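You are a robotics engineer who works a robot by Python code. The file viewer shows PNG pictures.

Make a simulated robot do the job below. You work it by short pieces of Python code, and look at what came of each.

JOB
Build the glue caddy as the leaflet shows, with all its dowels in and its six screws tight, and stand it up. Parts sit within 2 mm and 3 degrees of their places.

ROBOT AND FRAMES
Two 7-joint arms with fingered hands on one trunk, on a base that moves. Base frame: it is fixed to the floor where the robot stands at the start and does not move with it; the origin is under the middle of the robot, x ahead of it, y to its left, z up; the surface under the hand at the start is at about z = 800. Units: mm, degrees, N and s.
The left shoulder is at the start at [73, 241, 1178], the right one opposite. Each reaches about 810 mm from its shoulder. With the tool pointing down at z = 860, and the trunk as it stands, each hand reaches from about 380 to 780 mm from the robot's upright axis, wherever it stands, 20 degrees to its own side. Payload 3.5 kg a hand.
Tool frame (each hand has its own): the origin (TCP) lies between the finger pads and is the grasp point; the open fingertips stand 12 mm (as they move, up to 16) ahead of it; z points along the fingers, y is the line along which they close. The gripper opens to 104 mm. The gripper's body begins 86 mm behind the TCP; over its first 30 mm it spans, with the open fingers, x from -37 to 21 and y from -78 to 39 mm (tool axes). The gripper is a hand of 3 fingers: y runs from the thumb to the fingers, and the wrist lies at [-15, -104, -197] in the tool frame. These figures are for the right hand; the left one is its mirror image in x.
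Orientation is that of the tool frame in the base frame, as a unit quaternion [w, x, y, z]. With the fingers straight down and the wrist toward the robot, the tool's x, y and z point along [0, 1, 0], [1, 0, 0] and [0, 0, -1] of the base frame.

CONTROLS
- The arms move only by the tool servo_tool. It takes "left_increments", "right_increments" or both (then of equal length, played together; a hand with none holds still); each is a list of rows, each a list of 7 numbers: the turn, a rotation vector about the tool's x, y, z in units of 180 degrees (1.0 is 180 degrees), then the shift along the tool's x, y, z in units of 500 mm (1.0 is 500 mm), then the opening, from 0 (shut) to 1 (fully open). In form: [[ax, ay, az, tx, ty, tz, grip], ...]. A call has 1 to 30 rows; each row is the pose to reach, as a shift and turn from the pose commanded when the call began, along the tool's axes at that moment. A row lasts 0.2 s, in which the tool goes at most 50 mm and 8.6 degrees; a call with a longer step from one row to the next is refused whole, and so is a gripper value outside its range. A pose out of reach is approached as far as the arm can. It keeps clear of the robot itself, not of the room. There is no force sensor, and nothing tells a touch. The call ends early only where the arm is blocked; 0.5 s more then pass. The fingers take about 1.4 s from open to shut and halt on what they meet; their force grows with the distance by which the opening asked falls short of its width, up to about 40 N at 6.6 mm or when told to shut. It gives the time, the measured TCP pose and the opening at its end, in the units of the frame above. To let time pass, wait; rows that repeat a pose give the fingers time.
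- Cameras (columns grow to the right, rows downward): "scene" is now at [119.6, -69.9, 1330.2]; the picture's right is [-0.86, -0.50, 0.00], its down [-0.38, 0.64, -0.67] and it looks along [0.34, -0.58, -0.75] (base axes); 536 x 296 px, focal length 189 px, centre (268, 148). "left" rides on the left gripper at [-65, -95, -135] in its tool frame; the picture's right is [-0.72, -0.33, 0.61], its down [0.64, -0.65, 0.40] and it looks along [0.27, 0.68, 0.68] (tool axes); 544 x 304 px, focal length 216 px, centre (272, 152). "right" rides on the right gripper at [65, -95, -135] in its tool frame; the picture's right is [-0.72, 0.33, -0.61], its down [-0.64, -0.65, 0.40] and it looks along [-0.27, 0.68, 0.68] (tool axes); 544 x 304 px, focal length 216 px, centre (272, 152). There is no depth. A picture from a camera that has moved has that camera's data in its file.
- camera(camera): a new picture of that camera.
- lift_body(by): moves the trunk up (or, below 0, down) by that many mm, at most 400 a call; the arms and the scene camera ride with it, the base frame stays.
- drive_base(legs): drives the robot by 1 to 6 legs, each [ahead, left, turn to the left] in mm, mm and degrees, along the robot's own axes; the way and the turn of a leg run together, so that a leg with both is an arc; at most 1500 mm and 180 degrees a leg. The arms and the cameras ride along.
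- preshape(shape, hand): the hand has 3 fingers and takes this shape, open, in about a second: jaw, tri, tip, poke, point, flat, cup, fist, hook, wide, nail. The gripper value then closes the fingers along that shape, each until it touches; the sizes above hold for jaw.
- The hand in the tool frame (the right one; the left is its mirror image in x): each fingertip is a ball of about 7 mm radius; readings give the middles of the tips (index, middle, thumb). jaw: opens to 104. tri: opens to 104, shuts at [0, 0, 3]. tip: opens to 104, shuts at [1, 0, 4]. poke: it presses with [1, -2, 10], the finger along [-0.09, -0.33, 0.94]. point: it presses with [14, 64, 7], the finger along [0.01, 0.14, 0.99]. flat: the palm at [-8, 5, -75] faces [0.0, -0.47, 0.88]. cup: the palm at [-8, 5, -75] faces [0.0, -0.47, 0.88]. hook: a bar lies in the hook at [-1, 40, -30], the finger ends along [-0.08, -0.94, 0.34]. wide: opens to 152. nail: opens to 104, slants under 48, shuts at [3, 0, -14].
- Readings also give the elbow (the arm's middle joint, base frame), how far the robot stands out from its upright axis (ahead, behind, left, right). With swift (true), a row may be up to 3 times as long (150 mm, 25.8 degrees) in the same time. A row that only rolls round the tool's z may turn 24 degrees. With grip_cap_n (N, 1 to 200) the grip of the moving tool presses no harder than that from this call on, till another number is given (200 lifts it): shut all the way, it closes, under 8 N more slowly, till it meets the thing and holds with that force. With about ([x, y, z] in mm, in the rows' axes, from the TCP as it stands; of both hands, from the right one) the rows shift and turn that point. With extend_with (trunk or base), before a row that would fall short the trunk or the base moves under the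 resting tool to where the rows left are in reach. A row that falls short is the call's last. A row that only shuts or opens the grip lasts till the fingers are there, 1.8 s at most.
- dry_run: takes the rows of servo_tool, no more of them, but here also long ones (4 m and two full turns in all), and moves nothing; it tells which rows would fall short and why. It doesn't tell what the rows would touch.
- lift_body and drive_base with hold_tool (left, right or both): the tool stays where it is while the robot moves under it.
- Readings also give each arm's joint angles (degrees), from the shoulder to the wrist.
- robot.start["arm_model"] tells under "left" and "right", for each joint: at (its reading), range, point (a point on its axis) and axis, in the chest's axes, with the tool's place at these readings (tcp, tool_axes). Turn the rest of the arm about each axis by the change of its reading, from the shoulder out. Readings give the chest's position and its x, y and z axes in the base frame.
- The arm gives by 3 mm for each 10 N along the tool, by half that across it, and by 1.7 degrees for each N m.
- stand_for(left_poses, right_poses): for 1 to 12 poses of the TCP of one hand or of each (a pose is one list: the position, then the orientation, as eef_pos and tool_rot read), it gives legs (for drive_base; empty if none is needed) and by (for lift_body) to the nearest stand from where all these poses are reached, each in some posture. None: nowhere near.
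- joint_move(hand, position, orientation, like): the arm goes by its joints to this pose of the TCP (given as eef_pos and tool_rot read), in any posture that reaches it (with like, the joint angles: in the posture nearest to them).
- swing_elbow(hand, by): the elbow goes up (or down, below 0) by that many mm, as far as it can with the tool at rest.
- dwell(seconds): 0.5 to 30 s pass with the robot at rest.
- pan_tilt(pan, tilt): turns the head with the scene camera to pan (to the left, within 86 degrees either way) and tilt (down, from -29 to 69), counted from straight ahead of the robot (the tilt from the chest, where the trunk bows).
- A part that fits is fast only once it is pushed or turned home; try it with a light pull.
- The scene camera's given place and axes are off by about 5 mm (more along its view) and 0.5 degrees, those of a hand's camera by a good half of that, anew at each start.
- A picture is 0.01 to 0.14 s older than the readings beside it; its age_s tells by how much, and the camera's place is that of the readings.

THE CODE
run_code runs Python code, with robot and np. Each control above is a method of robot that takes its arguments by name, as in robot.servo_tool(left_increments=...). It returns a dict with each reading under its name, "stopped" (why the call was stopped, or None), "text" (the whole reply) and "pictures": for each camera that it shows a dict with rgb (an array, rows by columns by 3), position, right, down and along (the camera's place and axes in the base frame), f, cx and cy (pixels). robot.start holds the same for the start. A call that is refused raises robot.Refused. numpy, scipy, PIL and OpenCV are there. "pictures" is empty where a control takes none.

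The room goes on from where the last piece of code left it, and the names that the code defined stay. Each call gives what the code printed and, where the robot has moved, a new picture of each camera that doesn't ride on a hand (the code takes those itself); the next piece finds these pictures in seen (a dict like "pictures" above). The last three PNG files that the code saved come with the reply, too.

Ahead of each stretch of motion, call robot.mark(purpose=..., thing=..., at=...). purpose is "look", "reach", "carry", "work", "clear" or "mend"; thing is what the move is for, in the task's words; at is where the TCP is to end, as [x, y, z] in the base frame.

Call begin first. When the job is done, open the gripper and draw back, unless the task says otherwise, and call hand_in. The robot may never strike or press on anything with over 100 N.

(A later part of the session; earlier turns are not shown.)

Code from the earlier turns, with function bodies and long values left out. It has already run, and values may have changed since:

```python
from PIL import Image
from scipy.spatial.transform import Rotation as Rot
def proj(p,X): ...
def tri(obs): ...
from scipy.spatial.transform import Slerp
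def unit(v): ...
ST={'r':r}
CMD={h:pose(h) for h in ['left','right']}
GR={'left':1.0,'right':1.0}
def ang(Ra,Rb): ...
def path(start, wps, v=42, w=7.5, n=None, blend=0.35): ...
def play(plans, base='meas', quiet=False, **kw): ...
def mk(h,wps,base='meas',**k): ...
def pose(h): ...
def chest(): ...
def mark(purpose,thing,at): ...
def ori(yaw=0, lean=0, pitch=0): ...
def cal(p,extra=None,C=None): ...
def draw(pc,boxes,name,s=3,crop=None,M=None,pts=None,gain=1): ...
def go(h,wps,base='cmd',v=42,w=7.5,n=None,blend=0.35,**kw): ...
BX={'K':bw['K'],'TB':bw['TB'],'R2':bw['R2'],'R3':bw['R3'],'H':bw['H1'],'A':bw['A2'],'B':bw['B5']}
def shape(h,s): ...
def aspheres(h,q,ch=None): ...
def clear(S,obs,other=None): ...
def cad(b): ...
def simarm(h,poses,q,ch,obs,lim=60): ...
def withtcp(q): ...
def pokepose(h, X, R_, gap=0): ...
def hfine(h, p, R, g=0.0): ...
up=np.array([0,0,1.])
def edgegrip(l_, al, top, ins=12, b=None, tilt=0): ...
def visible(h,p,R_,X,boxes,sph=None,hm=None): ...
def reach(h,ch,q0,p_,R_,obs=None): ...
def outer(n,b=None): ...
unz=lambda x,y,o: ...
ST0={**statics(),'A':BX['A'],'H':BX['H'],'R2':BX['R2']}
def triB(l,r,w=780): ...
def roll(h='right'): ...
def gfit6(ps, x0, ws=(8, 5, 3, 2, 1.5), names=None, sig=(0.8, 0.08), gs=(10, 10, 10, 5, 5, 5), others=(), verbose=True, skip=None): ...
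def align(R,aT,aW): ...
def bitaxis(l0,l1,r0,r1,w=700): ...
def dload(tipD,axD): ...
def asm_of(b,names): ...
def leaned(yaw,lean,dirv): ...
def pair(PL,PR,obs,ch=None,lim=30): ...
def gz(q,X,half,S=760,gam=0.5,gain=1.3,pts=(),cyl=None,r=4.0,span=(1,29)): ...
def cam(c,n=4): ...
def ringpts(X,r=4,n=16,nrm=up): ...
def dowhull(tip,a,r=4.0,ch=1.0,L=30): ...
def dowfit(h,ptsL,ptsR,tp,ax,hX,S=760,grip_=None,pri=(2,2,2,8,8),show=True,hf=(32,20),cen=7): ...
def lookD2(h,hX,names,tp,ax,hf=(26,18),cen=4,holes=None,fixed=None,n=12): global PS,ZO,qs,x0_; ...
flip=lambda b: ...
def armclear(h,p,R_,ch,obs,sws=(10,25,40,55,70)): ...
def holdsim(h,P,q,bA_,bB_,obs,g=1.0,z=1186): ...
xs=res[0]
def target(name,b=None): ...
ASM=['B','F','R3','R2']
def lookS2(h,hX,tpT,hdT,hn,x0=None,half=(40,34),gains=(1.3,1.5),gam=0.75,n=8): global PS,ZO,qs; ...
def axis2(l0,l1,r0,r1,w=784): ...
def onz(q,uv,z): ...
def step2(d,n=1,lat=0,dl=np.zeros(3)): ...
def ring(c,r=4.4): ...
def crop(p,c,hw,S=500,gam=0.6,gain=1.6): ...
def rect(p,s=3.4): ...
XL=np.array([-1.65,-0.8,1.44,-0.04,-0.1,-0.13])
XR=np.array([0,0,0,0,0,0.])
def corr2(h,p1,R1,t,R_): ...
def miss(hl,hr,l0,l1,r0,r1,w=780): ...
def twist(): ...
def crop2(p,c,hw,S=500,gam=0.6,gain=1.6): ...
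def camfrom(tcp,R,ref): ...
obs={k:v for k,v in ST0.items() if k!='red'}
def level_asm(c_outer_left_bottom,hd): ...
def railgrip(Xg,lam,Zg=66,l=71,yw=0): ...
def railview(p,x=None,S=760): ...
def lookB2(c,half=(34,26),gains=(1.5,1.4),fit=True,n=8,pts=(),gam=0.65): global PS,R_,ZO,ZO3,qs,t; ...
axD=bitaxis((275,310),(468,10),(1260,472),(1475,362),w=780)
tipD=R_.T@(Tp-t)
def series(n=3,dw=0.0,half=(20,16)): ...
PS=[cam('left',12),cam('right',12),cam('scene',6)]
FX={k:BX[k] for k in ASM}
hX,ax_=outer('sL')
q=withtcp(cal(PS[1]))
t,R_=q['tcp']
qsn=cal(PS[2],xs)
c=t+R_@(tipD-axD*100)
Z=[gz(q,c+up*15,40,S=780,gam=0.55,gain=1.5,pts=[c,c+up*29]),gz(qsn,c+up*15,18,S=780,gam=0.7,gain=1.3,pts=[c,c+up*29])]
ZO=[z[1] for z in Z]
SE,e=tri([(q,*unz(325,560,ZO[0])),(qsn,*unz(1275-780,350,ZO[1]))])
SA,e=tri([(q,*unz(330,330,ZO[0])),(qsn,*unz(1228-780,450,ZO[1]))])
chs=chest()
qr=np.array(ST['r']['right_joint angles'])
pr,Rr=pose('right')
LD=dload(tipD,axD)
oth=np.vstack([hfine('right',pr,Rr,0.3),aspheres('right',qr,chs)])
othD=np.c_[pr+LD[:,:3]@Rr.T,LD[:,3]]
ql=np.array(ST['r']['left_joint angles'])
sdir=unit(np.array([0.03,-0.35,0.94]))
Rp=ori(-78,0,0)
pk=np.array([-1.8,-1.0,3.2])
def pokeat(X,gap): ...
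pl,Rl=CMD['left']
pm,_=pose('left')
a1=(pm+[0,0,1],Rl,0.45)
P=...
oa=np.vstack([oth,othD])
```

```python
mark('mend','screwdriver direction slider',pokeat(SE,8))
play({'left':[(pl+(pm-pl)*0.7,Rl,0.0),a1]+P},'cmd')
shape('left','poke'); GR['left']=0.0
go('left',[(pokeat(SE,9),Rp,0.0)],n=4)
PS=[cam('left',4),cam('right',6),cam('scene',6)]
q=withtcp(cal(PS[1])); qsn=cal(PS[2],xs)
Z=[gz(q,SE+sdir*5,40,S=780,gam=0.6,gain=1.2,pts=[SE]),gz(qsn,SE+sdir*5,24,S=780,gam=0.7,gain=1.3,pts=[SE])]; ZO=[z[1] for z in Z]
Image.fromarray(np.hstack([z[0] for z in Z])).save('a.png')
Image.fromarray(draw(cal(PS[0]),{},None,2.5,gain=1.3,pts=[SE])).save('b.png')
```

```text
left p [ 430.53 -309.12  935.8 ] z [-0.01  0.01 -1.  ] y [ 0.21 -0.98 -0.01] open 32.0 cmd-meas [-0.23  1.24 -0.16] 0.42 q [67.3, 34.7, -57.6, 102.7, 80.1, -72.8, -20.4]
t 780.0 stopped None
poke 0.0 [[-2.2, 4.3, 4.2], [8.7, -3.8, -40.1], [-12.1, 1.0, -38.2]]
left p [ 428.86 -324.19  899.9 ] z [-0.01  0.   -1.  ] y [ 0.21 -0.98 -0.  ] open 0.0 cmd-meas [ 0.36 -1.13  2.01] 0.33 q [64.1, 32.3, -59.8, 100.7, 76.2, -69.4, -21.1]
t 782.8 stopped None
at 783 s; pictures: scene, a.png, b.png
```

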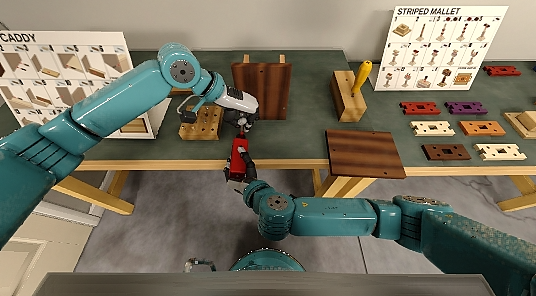

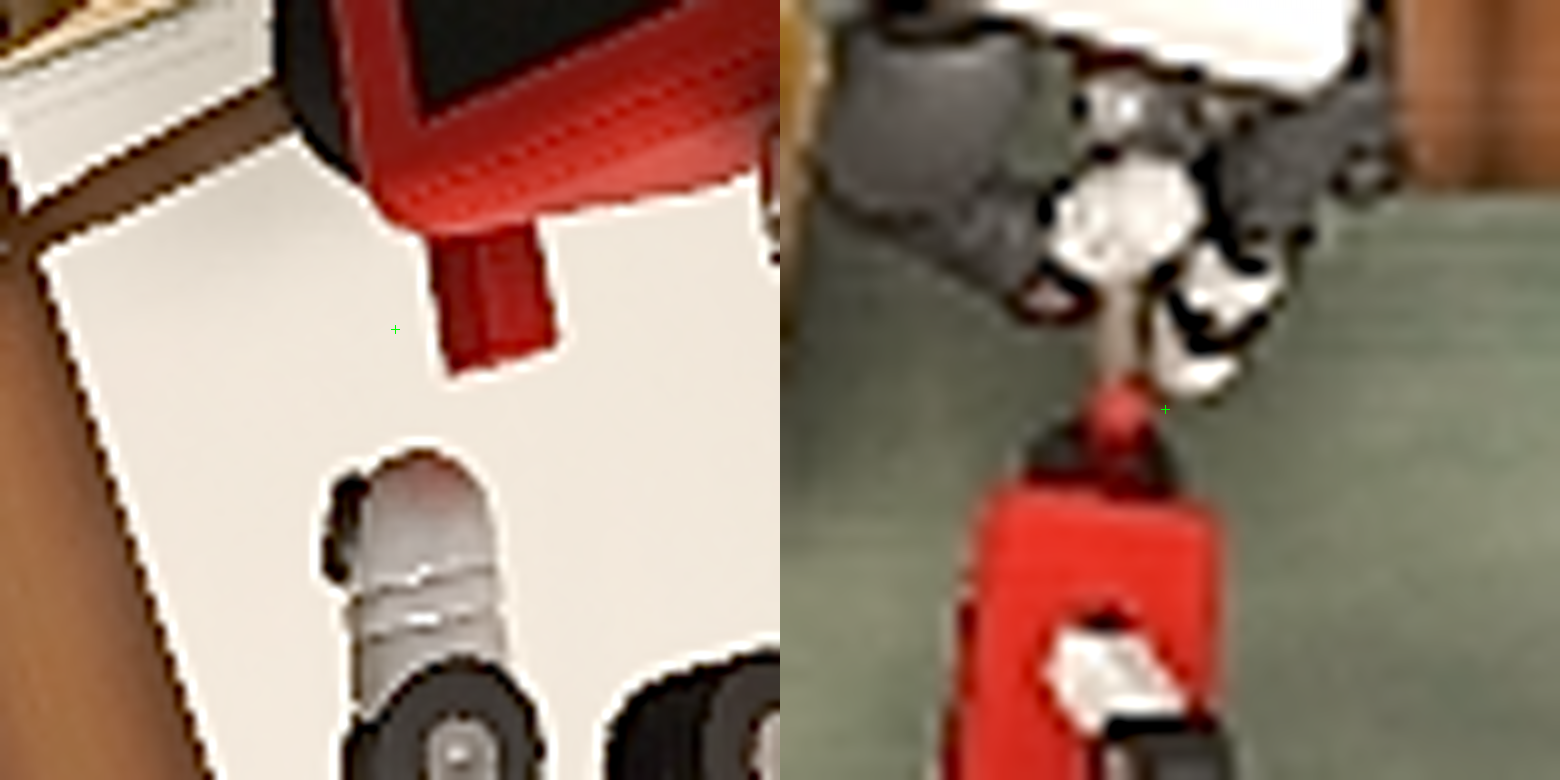

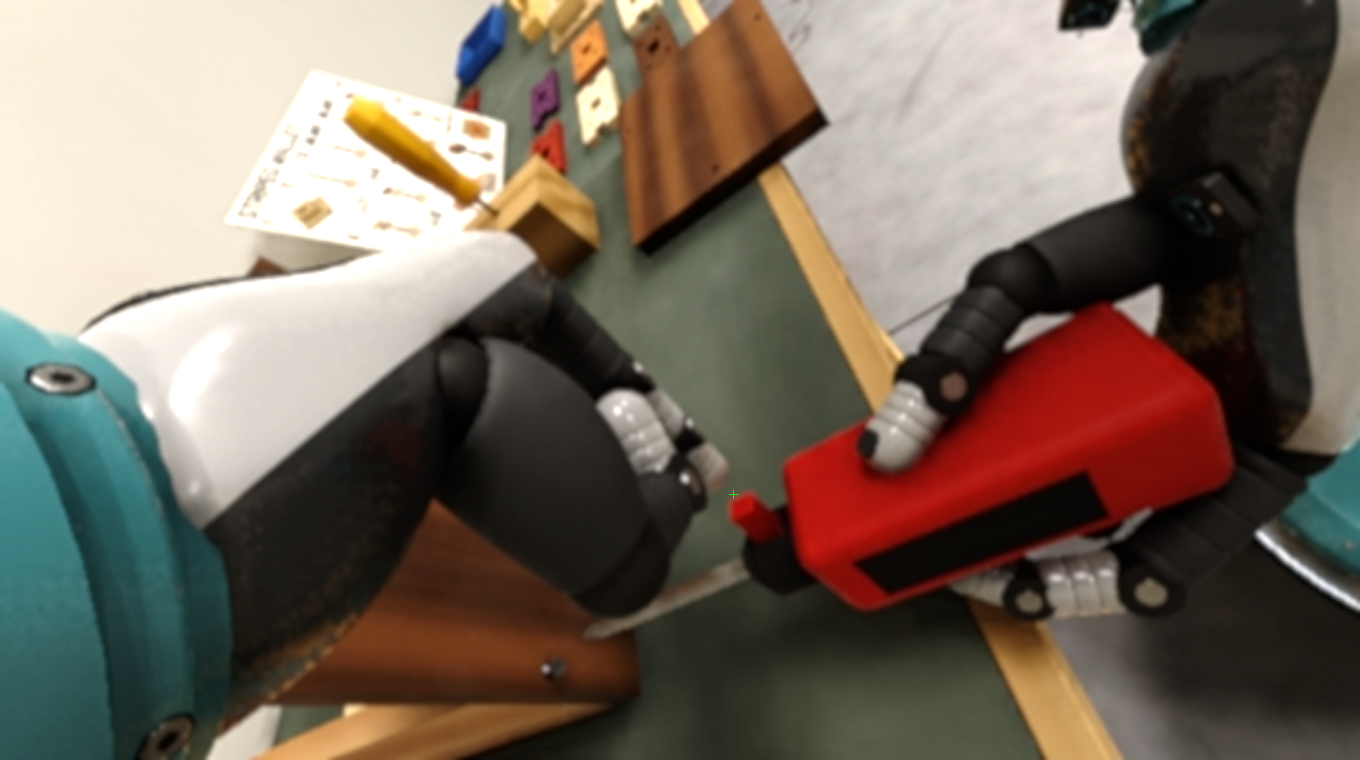

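```python
ql_=withtcp(cal(PS[0]))
SE,e=tri([(q,*unz(503,362,ZO[0])),(qsn,*unz(1120-780,405,ZO[1])),(ql_,745/2.5-.3,505/2.5-.3)]); print(SE,e)
FT,e=tri([(q,*unz(432,508,ZO[0])),(qsn,*unz(1195-780,352,ZO[1])),(ql_,708/2.5-.3,466/2.5-.3)]); print(FT,e, ql_['tcp'][0]+ql_['tcp'][1]@pk)
SA,e=tri([(q,*unz(483,228,ZO[0])),(ql_,768/2.5-.3,530/2.5-.3)]); print(SA,e,unit(SE-SA)); print(ST['r']['right_fingertips'],roll())
```

```text
[ 422.03 -312.22  890.36] [array([ 0.6, -1. ]), array([-0.1,  0.3]), array([-2. , -0.7])]
[ 425.97 -324.58  899.05] [array([-1.6,  1.6]), array([-0.5,  0.5]), array([-0.6,  0.2])] [ 427.22 -324.57  898.3 ]
[ 422.25 -307.37  878.64] [array([ 1.5, -2.2]), array([-2.4, -1.7])] [-0.02 -0.38  0.92]
[[7.0, 13.5, 2.8], [-8.2, 25.8, 5.5], [-28.5, -21.7, -4.4]] -38.65906283954043
at 783 s; pictures: none, as the robot has not moved
```

```python
sdir=unit(np.array([0.0,-0.25,0.97])); p,R=CMD['left']; off=p-FT
w0=SE+sdir*12+off+ax_*0.8
mark('work','screwdriver direction slider',w0-sdir*18)
play({'left':[(p+(w0-p)*[0.5,0.5,1.0],R,0.0),(w0,R,0.0),(w0-sdir*5,R,0.0),(w0-sdir*10,R,0.0),(w0-sdir*15,R,0.0),(w0-sdir*18,R,0.0)]},'cmd')
print(ST['r']['left_fingertips'],ST['r']['right_fingertips'],CMD['right'][0]-pose('right')[0])
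def sliderview():
    global PS,q,qsn,ql_,ZO
    PS=[cam('left',4),cam('right',6),cam('scene',6)]
    q=withtcp(cal(PS[1])); qsn=cal(PS[2],xs); ql_=withtcp(cal(PS[0]))
    Z=[gz(q,SE-sdir*20,50,S=780,gam=0.6,gain=1.2,pts=[SE]),gz(ql_,SE-sdir*20,50,S=780,gam=0.6,gain=1.3,pts=[SE])]; ZO=[z[1] for z in Z]
    Image.fromarray(np.hstack([z[0] for z in Z])).save('a.png')
sliderview()
```

```text
left p [ 426.79 -311.35  888.2 ] z [-0.01  0.   -1.  ] y [ 0.21 -0.98 -0.  ] open 0.0 cmd-meas [-0.71 -0.08 -0.77] 0.33 q [62.0, 34.5, -59.6, 101.4, 76.3, -68.0, -23.1]
t 784.3 stopped None
[[-3.0, -1.3, 2.2], [9.5, -3.8, -46.7], [-5.5, -2.7, -41.4]] [[7.2, 14.4, 3.1], [-8.2, 25.8, 5.5], [-27.1, -22.0, -3.4]] [ 0.04 -0.45 -0.99]
at 784 s; pictures: scene, a.png
```

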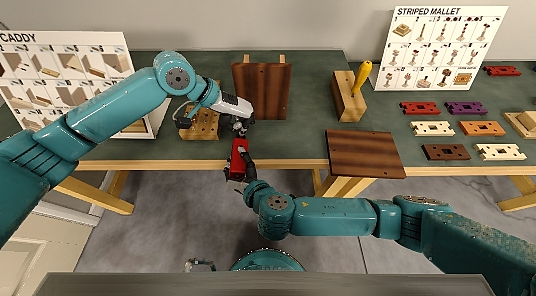

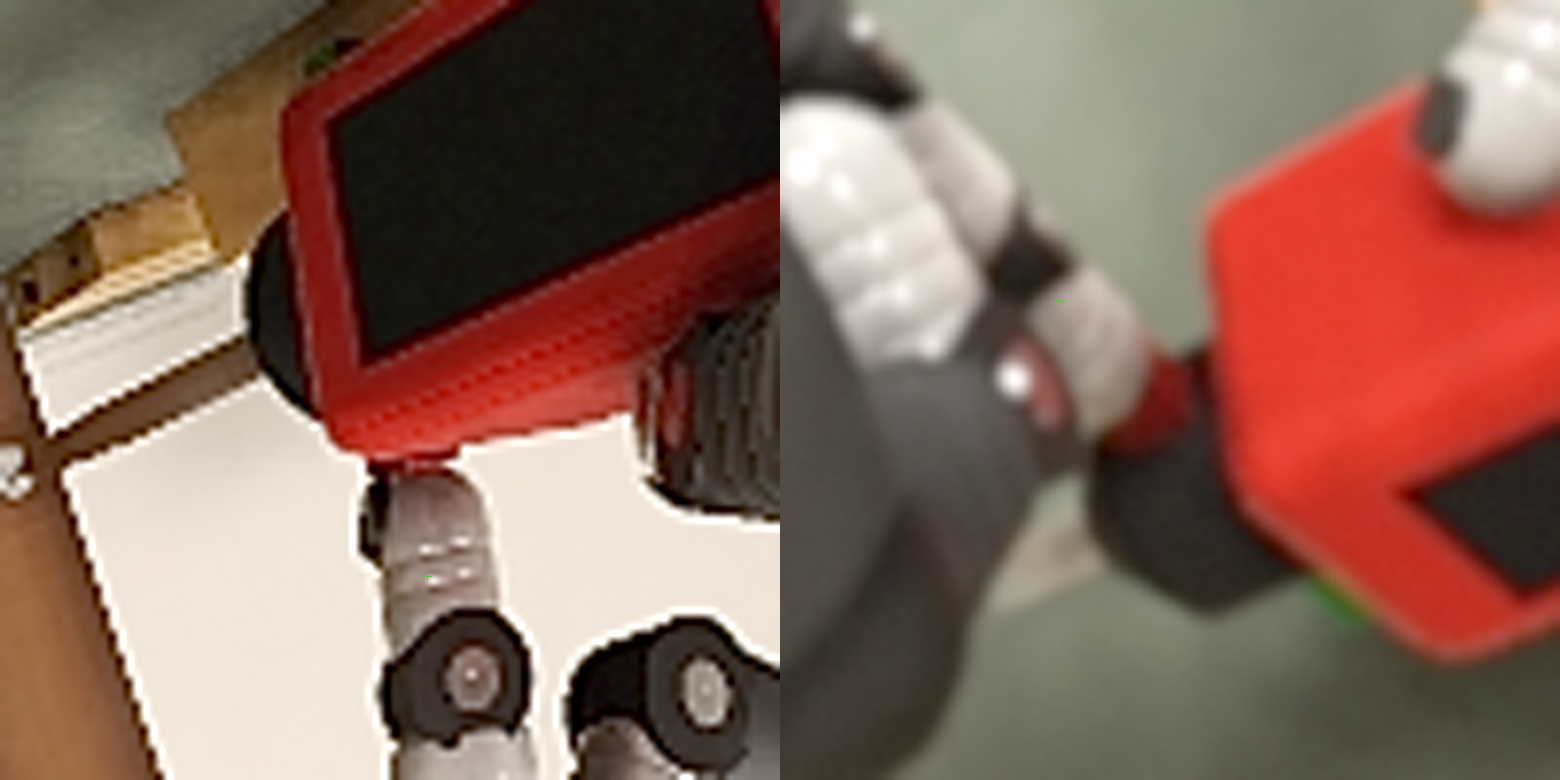

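```python
p,R=CMD['left']; Pold=PS
play({'left':[(p-sdir*3,R,0.0)]},'cmd'); print(ST['r']['left_fingertips'],ST['r']['right_fingertips'],CMD['right'][0]-pose('right')[0])
sliderview()
```

```text
left p [ 426.9  -311.63  885.9 ] z [-0.  0. -1.] y [ 0.21 -0.98 -0.  ] open 0.0 cmd-meas [-0.82  0.94 -1.37] 0.17 q [61.8, 34.5, -59.6, 101.3, 76.3, -67.8, -23.4]
t 784.9 stopped None
[[-1.4, 0.3, 2.3], [9.5, -3.8, -46.7], [-5.5, -2.7, -41.4]] [[7.2, 14.4, 3.1], [-8.2, 25.8, 5.5], [-27.1, -22.0, -3.4]] [-0.96  0.99  1.41]
at 785 s; pictures: scene, a.png
```

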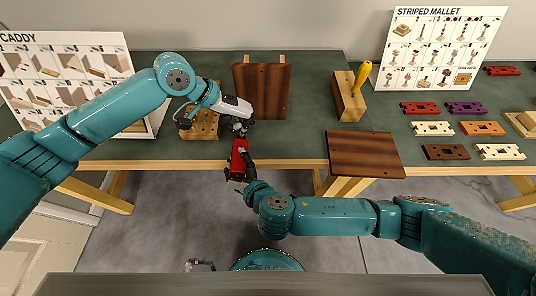

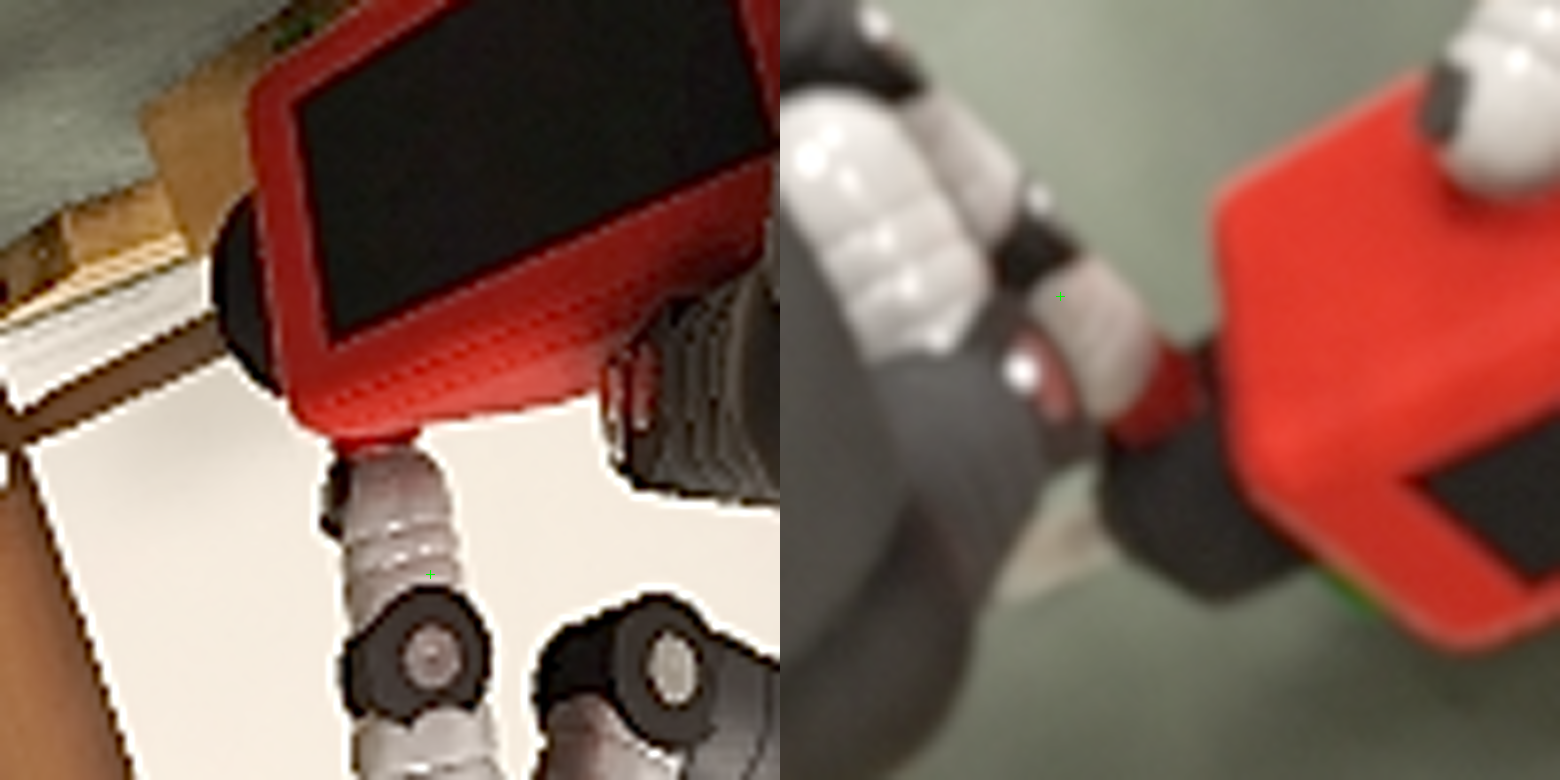

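```python
BX.update(level_asm((546.5,-287.5),1.5)); FX={k:BX[k] for k in ASM}; obs.update(FX)
G_=edgegrip(58,0,'fingers',ins=-28); print(G_[0])
p,R=CMD['left']; sl=Slerp([0,1],Rot.from_matrix([R,G_[1]]))
P=mk('left',[(p+sdir*25,R,0.0),(np.array([465,-305,1020.]),sl(0.55).as_matrix(),0.0),(G_[0],G_[1],0.0)],'cmd')
pr,Rr=pose('right'); oa=np.vstack([hfine('right',pr,Rr,0.3),aspheres('right',qr,chs),np.c_[pr+LD[:,:3]@Rr.T,LD[:,3]]])
print([min((round(v),k) for k,v in clear(hfine('left',*x),obs,oa).items()) for x in P]); ql=np.array(ST['r']['left_joint angles']); simarm('left',P,ql,chs,obs)
mark('reach','side panel',G_[0])
play({'left':P},'cmd'); shape('left','jaw')
PS=[cam('left',12),cam('right',12),cam('scene',6)]
xx=gfit6(PS,[np.zeros(6),np.zeros(6),xs],ws=(6,4,3,2,1.5),gs=(10,10,0.05,0.02,0.02,5),names=['B','F','R3']); print([x.round(2) for x in xx])
BX['R2']=target('R2',BX['B']); FX={k:BX[k] for k in ASM}; hX,ax_=outer('sL'); Oo,Ao=cad(BX['B']); HA=np.array([Ao[:,2],Ao[:,0],Ao[:,1]]).T; print(hX,ax_)
qs=[dict(withtcp(cal(p,x)),x=x) for p,x in zip(PS,xx)]
uv=proj(qs[0],Oo+Ao@[0,60,100]).astype(int)
Image.fromarray(draw(qs[0],FX,None,6,(uv[0]-90,uv[1]-85,uv[0]+130,uv[1]+115),gain=1.2)).save('a.png')
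Image.fromarray(draw(qs[1],FX,None,2.5,gain=1.4)).save('b.png')
```

```text
[ 556.07 -309.26 1038.2 ]
[(22, 'other'), (42, 'other'), (61, 'other'), (68, 'B'), (62, 'B'), (57, 'B'), (53, 'B'), (45, 'B'), (35, 'B'), (24, 'B'), (14, 'B'), (16, 'B'), (17, 'B')]
 n 13 err 0.0 jm 18 [ 84.  17. -59.  88.  40. -97.  55.] sw 61 elbow [ 313.  -81. 1123.] {'B': (34, 12)}
left p [ 555.83 -310.49 1037.2 ] z [-0.01  0.   -1.  ] y [ 1.    0.03 -0.01] open 0.0 cmd-meas [0.24 1.23 1.  ] 0.55 q [84.1, 16.4, -59.2, 87.3, 40.5, -96.9, 55.8]
t 787.9 stopped None
jaw 97.6 [[-5.5, 51.9, 5.1], [11.7, 55.5, 4.1], [-1.0, -56.9, 2.5]]
assembly moved [ 0.03 -0.14  0.23  0.02  0.03 -2.23]
[array([-0.76, -0.36, -0.33,  0.06, -0.08, -0.01]), array([-0.54, -0.9 , -0.42,  0.02, -0.04,  0.04]), array([-0.44, -0.46, -1.3 , -0.02,  0.01,  0.18])]
[ 549.49 -296.25  858.46] [ 1.   -0.01 -0.  ]
at 791 s; pictures: scene, a.png, b.png
```

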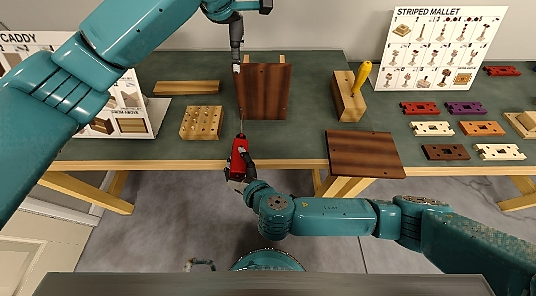

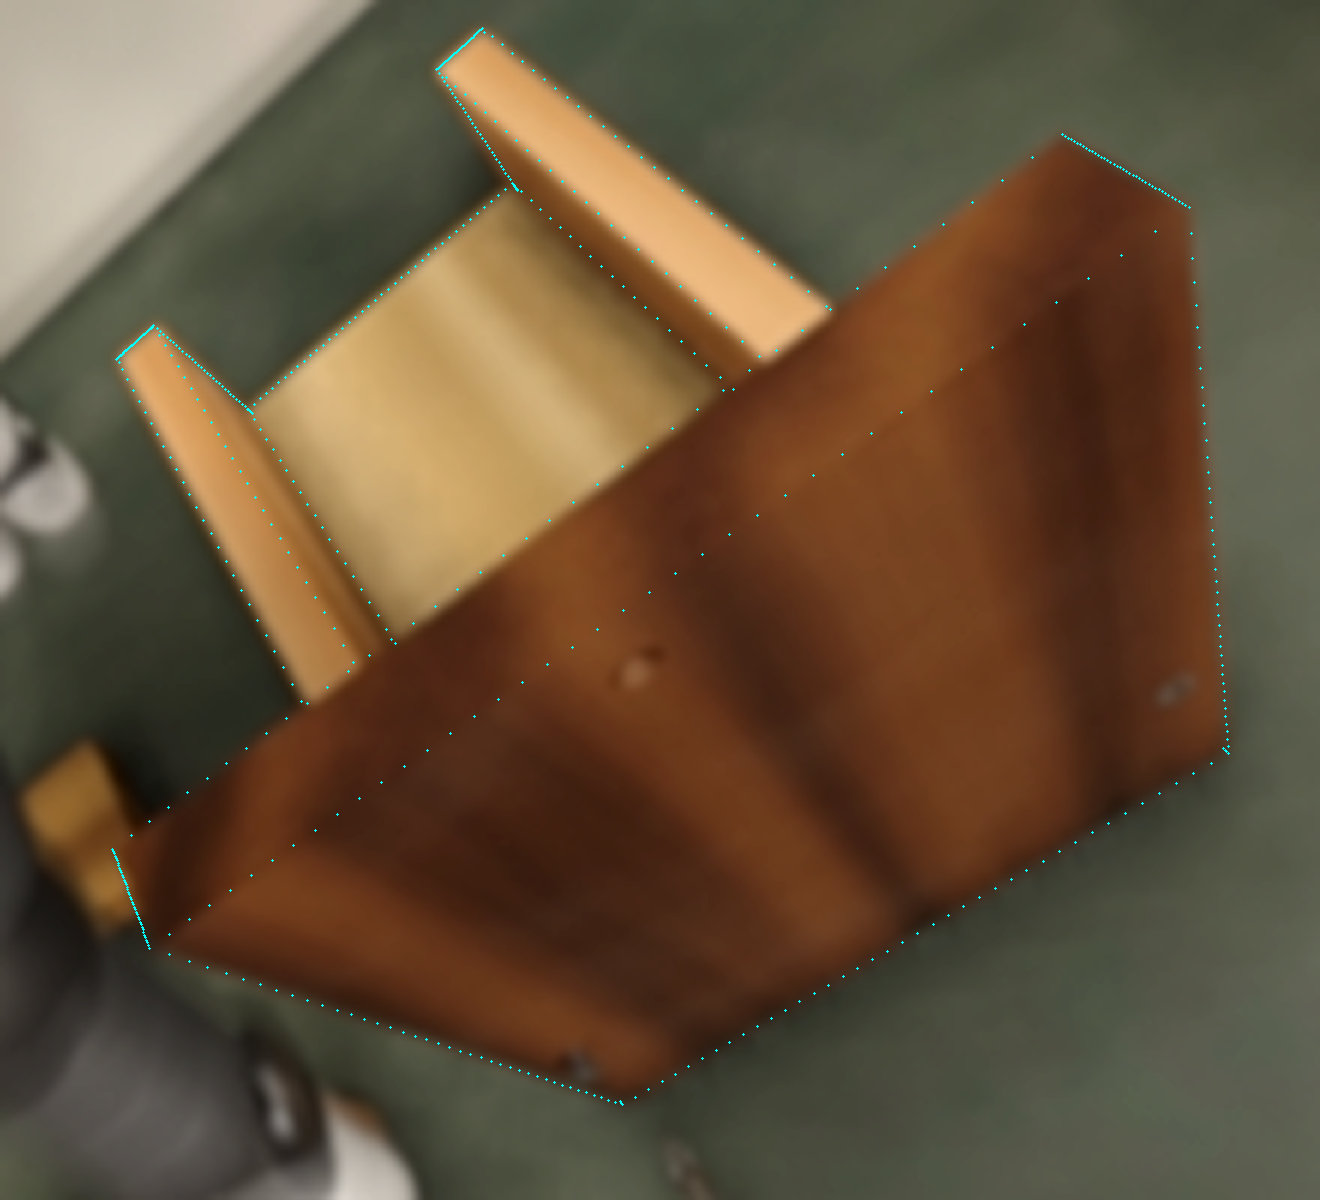

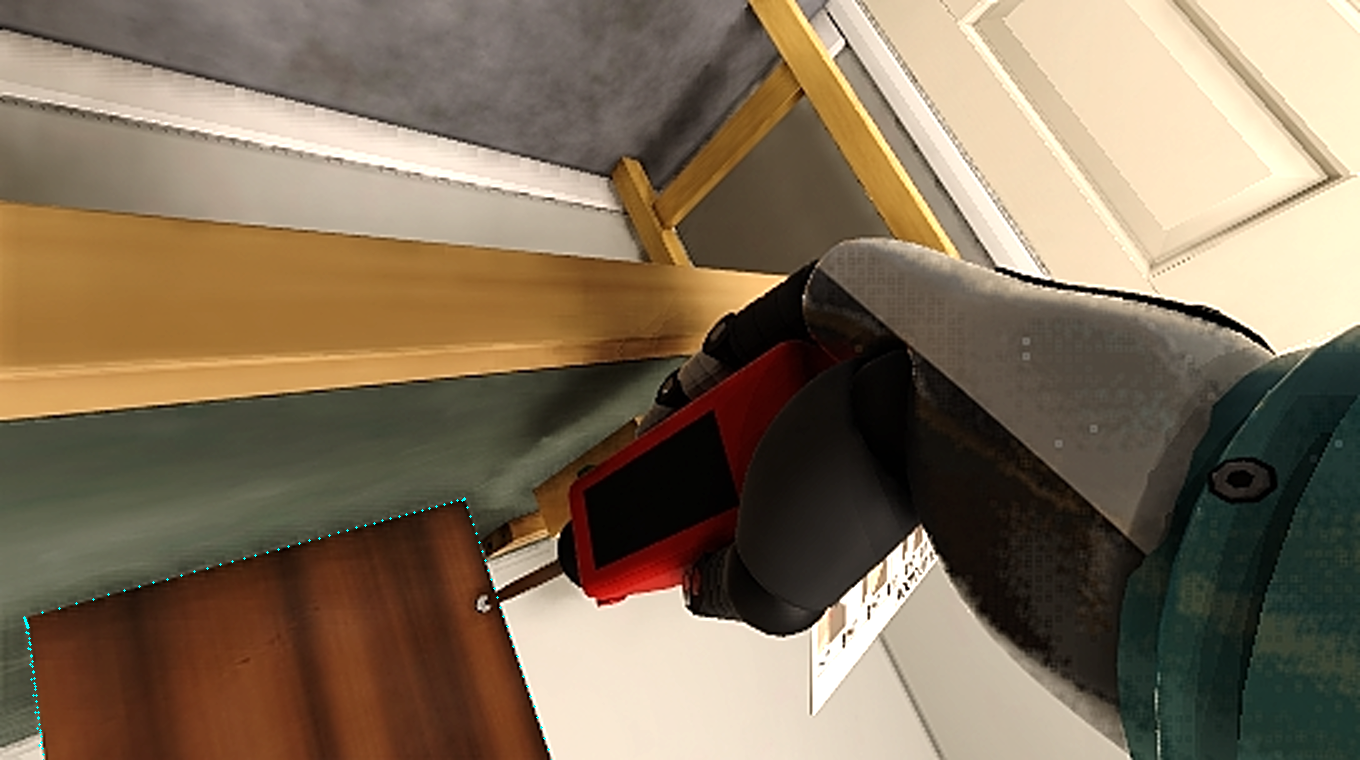

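```python
G_=edgegrip(60,0,'fingers',ins=80); off=CMD['left'][0]-qs[0]['tcp'][0]; print(off)
gp=G_[0]+off*[1,1,0]; mark('reach','side panel',gp)
P=mk('left',[(gp+up*40,G_[1],0.6),(gp,G_[1],0.4)],'cmd',n=5)+[(gp,G_[1],0.0)]+[(gp-up*k,G_[1],0.0) for k in (5,11,17,21)]
play({'left':P},'cmd',grip_cap_n=40)
PS=[cam('left',8),cam('right',8)]
xx=gfit6(PS,[XL,XR],ws=(4,3,2,1.5),gs=(10,10,0.3,0.1,1,5)); FX={k:BX[k] for k in ASM}; FXB={'B':BX['B']}
hX,ax_=outer('sL'); Oo,Ao=cad(BX['B']); HA=np.array([Ao[:,2],Ao[:,0],Ao[:,1]]).T; print(hX,ax_,[x.round(2) for x in xx])
qs=[dict(withtcp(cal(p,x)),x=x) for p,x in zip(PS,xx)]
lookB2(hX-ax_*30,half=(44,28),fit=False)
```

```text
[-1.32  0.55 -0.52]
left p [ 559.22 -308.18  927.6 ] z [ 0.01 -0.   -1.  ] y [ 1.   -0.01  0.01] open 9.5 cmd-meas [ -2.14   1.34 -18.15] 0.52 q [73.0, 19.3, -64.6, 87.2, 33.3, -83.3, 56.8]
t 794.9 stopped None
assembly moved [ 0.93  0.3  -0.2  -0.1  -0.14  0.41]
[ 550.03 -296.1   858.11] [ 1.   -0.01  0.  ] [array([-1.99, -0.68,  1.  , -0.04, -0.1 , -0.11]), array([-0.43, -0.11,  0.07,  0.02, -0.01, -0.01])]
no slip tip-hole [-24.8  -8.2   0.4] roll -36
at 795 s; pictures: scene, a.png
```

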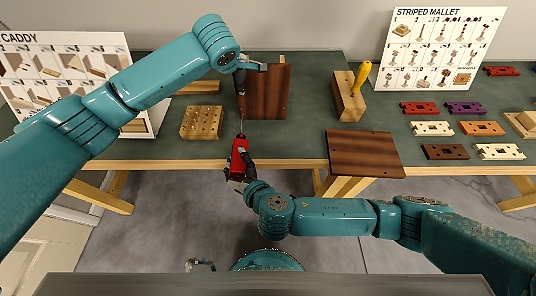

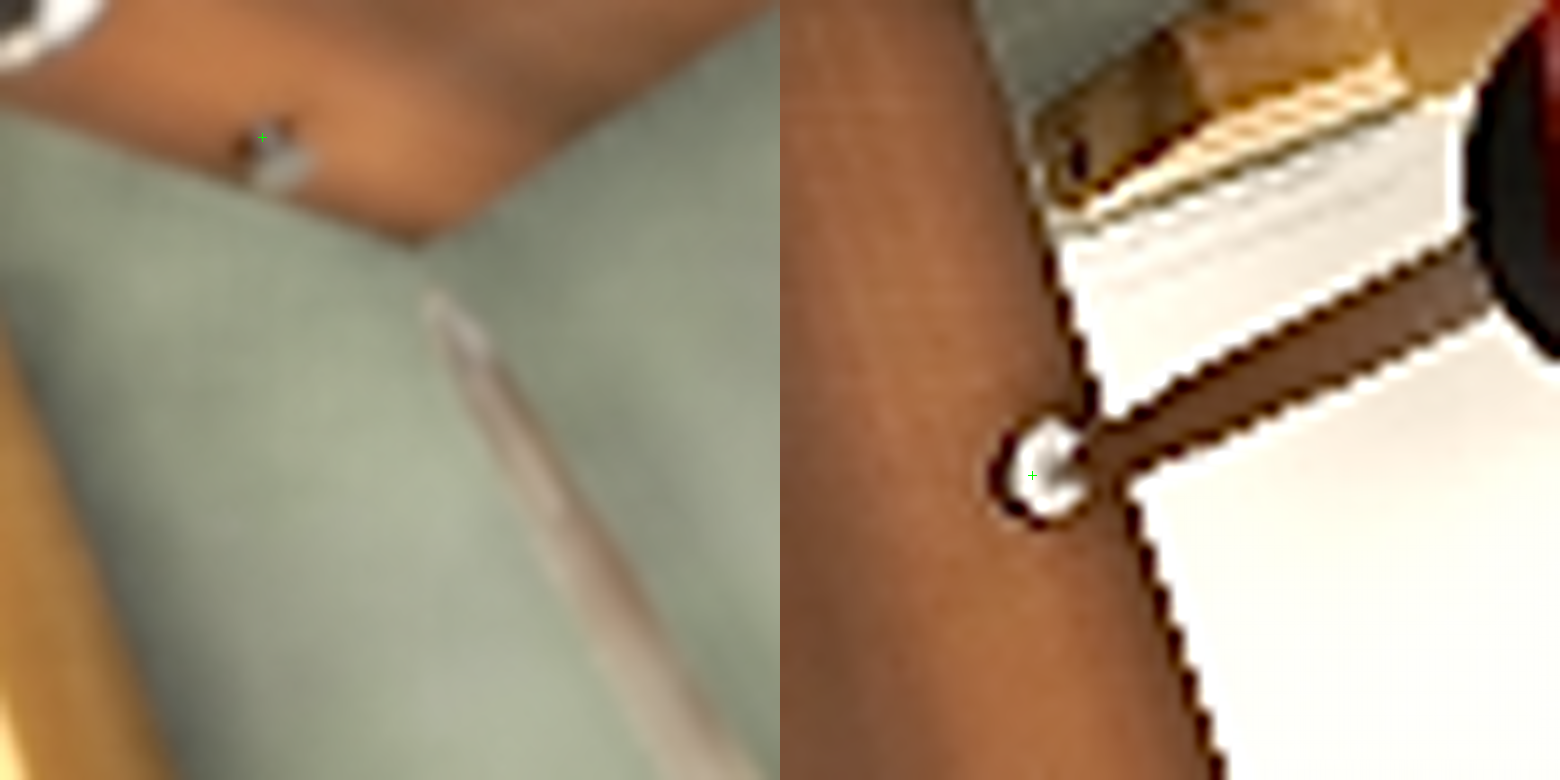

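```python
Hd=triB((283,170),(1048,470)); Tp=triB((432,290),(1062,472))
axD=bitaxis((485,385),(705,775),(1150,440),(1475,278),w=780); tipD=R_.T@(Tp-t); print(tipD)
R1=align(R_,axD,ax_); p1=Hd-ax_*3.0-R1@tipD
pc,Rc=corr2('right',p1,R1,t,R_); print(pc-CMD['right'][0],ang(Rc,CMD['right'][1]),pc)
print({k:round(v) for k,v in clear(hfine('right',pc+ax_*8,Rc,0.35),{'table':ST0['table']}).items()})
mark('mend','screw',pc)
go('right',[(pc,Rc,0.0)],n=4)
lookB2(hX-ax_*9,half=(20,16),fit=False)
```

```text
rel hole [-4.59 -0.49  0.29] tool [-13.7 -11.  170.8] [array([ 0., -0.]), array([ 0., -0.])]
rel hole [-24.25  -8.91   1.42] tool [ -9.6 -16.3 150.5] [array([-0.1,  0.1]), array([-0.1,  0. ])]
tool [ 0.01 -0.11  0.99] hole [ 1. -0.  0.]
[ -9.63 -16.26 150.47]
[16.73  7.7  -0.96] 0.25047350518169587 [ 390.76 -303.06  847.95]
{'table': 10}
right p [ 391.57 -303.36  847.6 ] z [ 0.99  0.08 -0.05] y [-0.1   0.79 -0.61] open 24.4 cmd-meas [-0.81  0.29  0.35] 0.23 q [41.3, 14.3, -86.4, 108.2, -23.7, -59.2, -52.5]
t 796.8 stopped None
no slip tip-hole [-6.5 -0.6 -0.1] roll -38
at 797 s; pictures: scene, a.png
```

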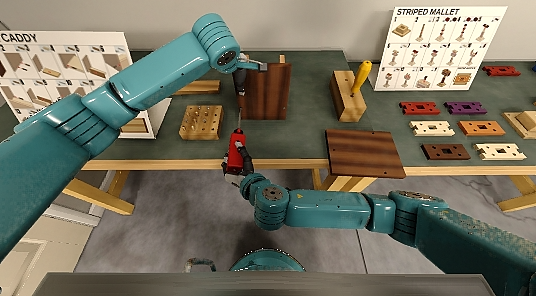

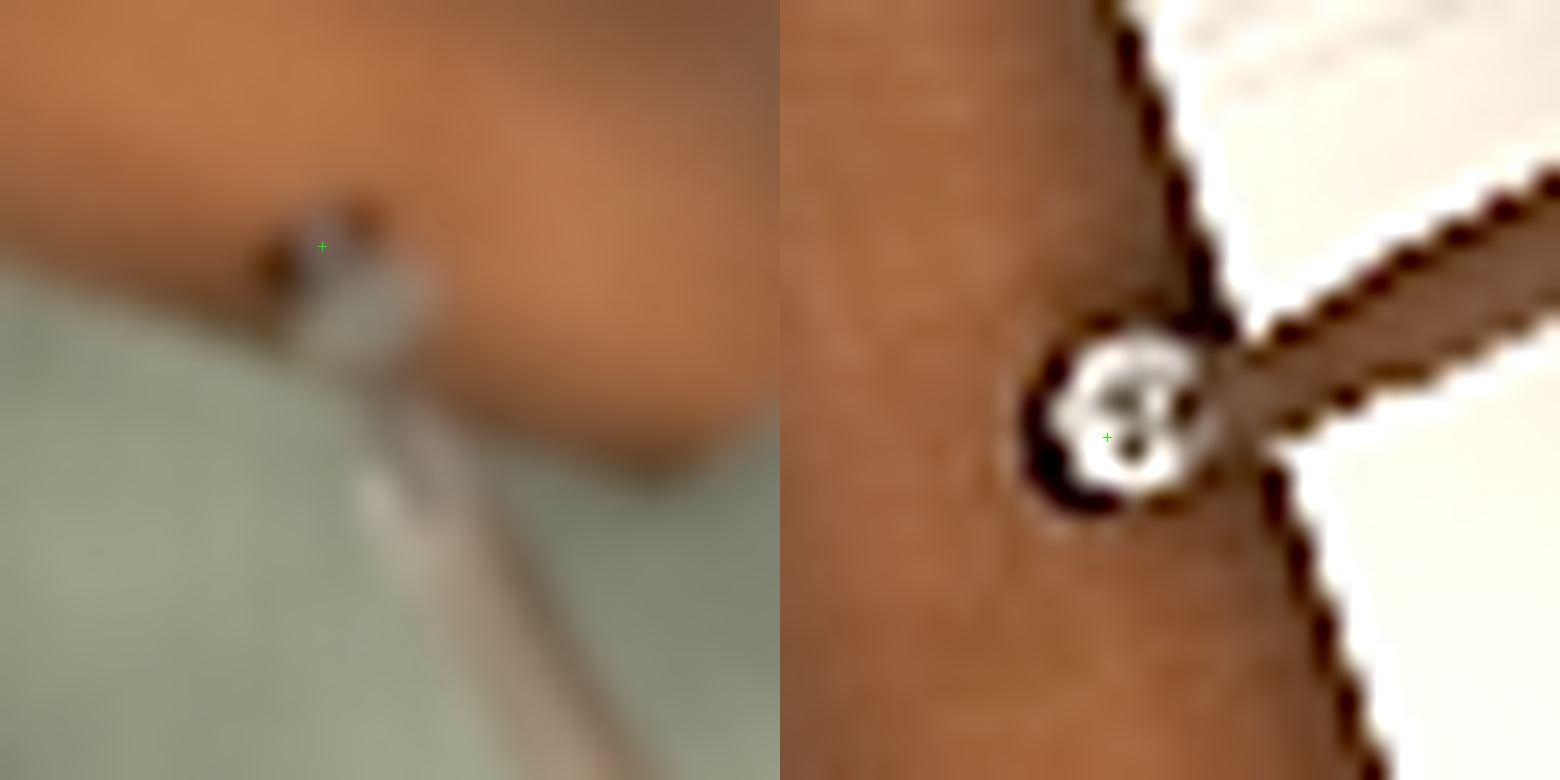

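```python
Hd,Pb=miss((365,315),(1130,415),(420,470),(575,760),(1270,390),(1550,250))
p,R=CMD['right']; lat=Hd-Pb
play({'right':[(p+lat+ax_*2,R,0.0),(p+lat+ax_*5,R,0.0),(p+lat+ax_*8+HA@[0,-0.5,0.5],R,0.0),(p+lat+ax_*11.5+HA@[0,-1.2,1.2],R,0.0)]},'cmd',quiet=True)
m0=pose('right')[0].copy(); print(ST['r']['t'],HA.T@(CMD['right'][0]-m0),twist(),roll())
series(4)
```

```text
rel hole [-3.99 -0.26 -0.45] tool [ -9.6 -16.  153. ] [array([ 0.1, -0.1]), array([ 0.1, -0. ])]
bit line - head [0.   0.77 1.96]
798.0 [ 6.22 -1.54  0.71] [-0.3  -0.18  0.41] -37.12984522548141
at 798 s; pictures: scene, a.png
```

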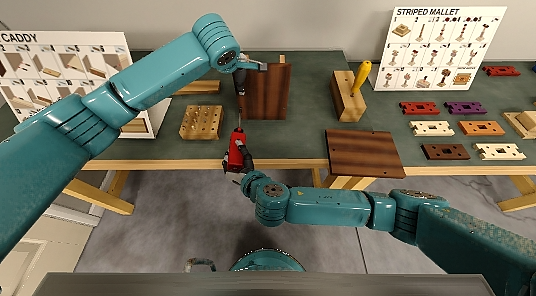

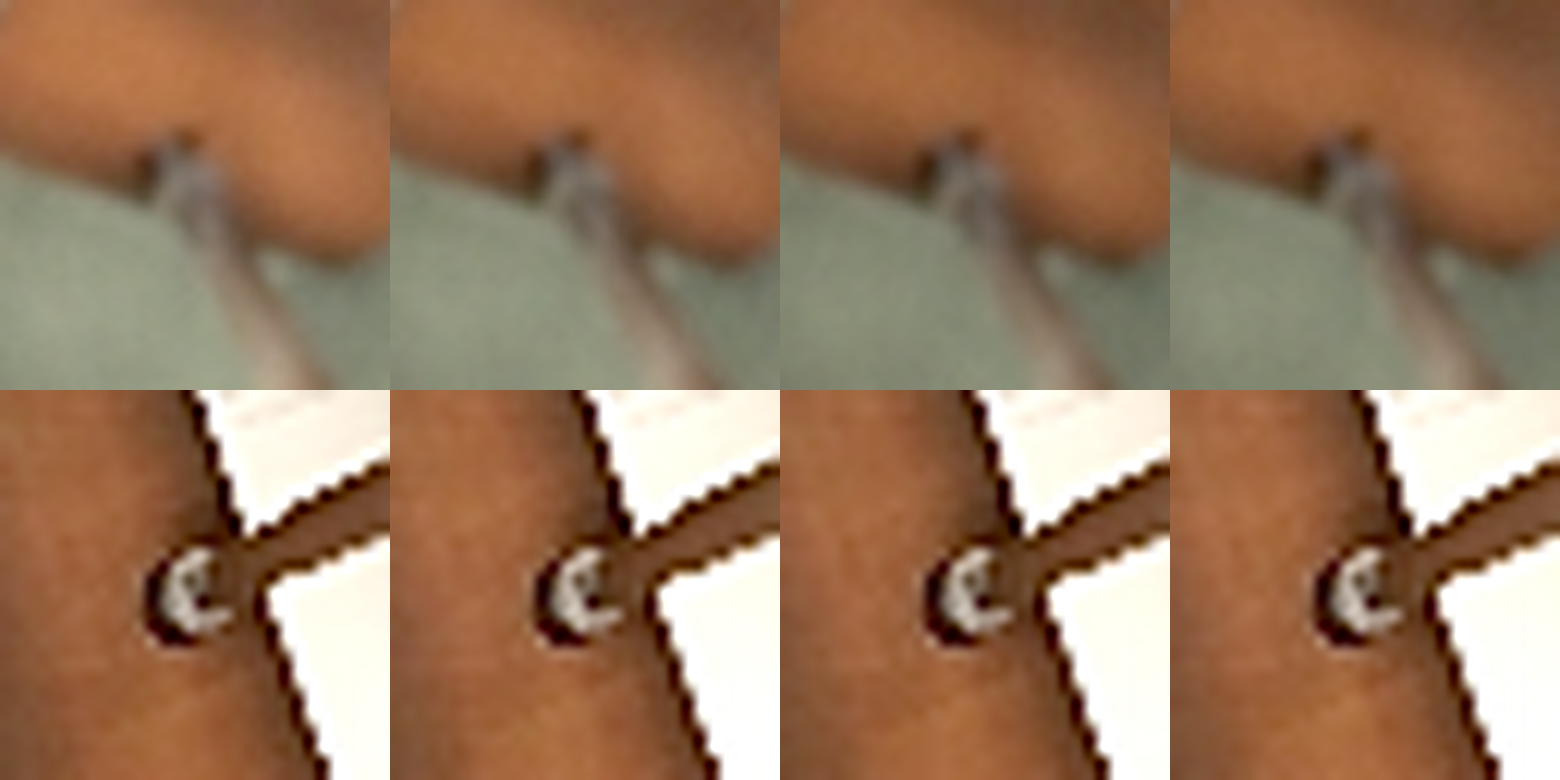

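```python
a,d=step2(5.5,n=2,lat=HA@np.array([0,-1.4,1.5]),dl=-ax_*1.5); print(twist(),ST['r']['right_fingertips'])
series(4)
```

```text
t 798.8 adv [0.9 0.6 4. ] defl [10.9 -3.5 -1.8] roll -22 left defl [ -4.6   0.4 -18.8] at [ 560.2 -307.3  928.2]
[-0.3  -0.78  0.98] [[5.8, 18.3, 3.1], [-9.7, 25.7, 4.5], [-19.9, -24.0, -0.3]]
at 799 s; pictures: scene, a.png
```

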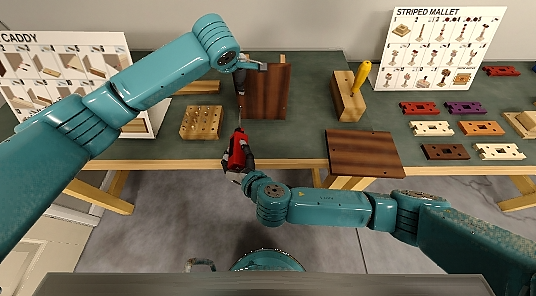

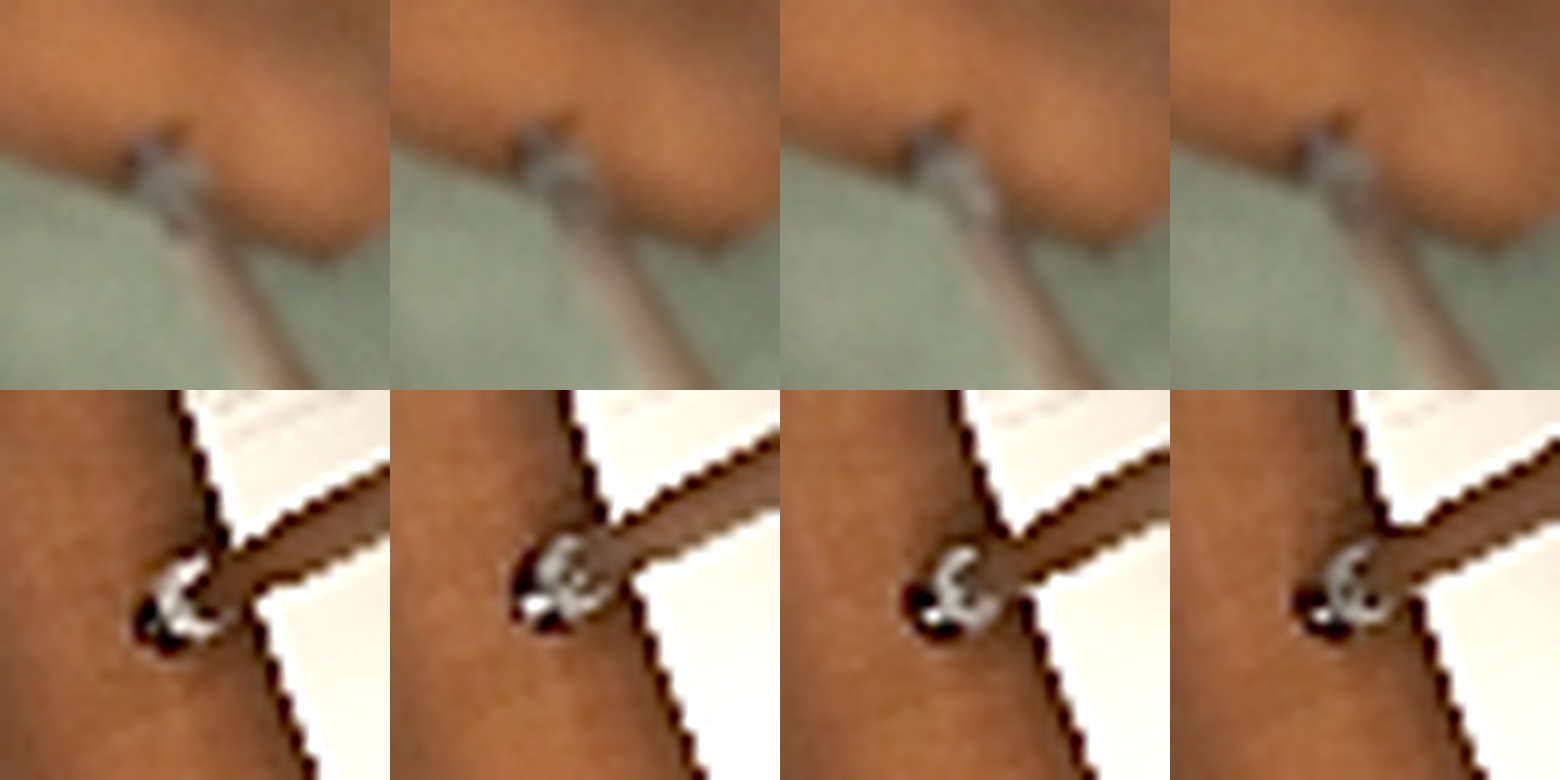

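```python
def state():
    df=HA.T@(CMD['right'][0]-pose('right')[0]); print('t',ST['r']['t'],'adv',(HA.T@(pose('right')[0]-m0)).round(1),'defl',df.round(1),'twist',twist(),'roll',round(roll())); return df[0]
def feed(d,n=2,lat=0):
    p0,R0=CMD['right']; play({'right':[(p0+(ax_*d+lat)*(k+1)/n,R0,GR['right']) for k in range(n)]},'cmd',quiet=True); return state()
d=feed(-1.0,2,lat=up*-1.0)
for k in range(3):
    d=feed(float(np.clip(11.5-d-1.0,-5,1)),3)
series(4)
```

```text
t 802.1 adv [ 7.7 -3.   1.9] defl [ 3.1  0.  -0.7] twist [ 0.54 -0.57  0.49] roll -12
t 802.8 adv [ 6.6 -2.3  1.7] defl [ 5.1 -0.6 -0.5] twist [ 0.54 -0.57  0.49] roll -12
t 803.6 adv [ 6.7 -1.8  2.1] defl [ 6.  -1.1 -0.9] twist [ 0.5 -0.5  0.5] roll -12
t 804.3 adv [ 7.1 -0.9  3.1] defl [ 6.6 -2.  -1.9] twist [ 0.54 -0.57  0.49] roll -12
at 805 s; pictures: scene, a.png
```

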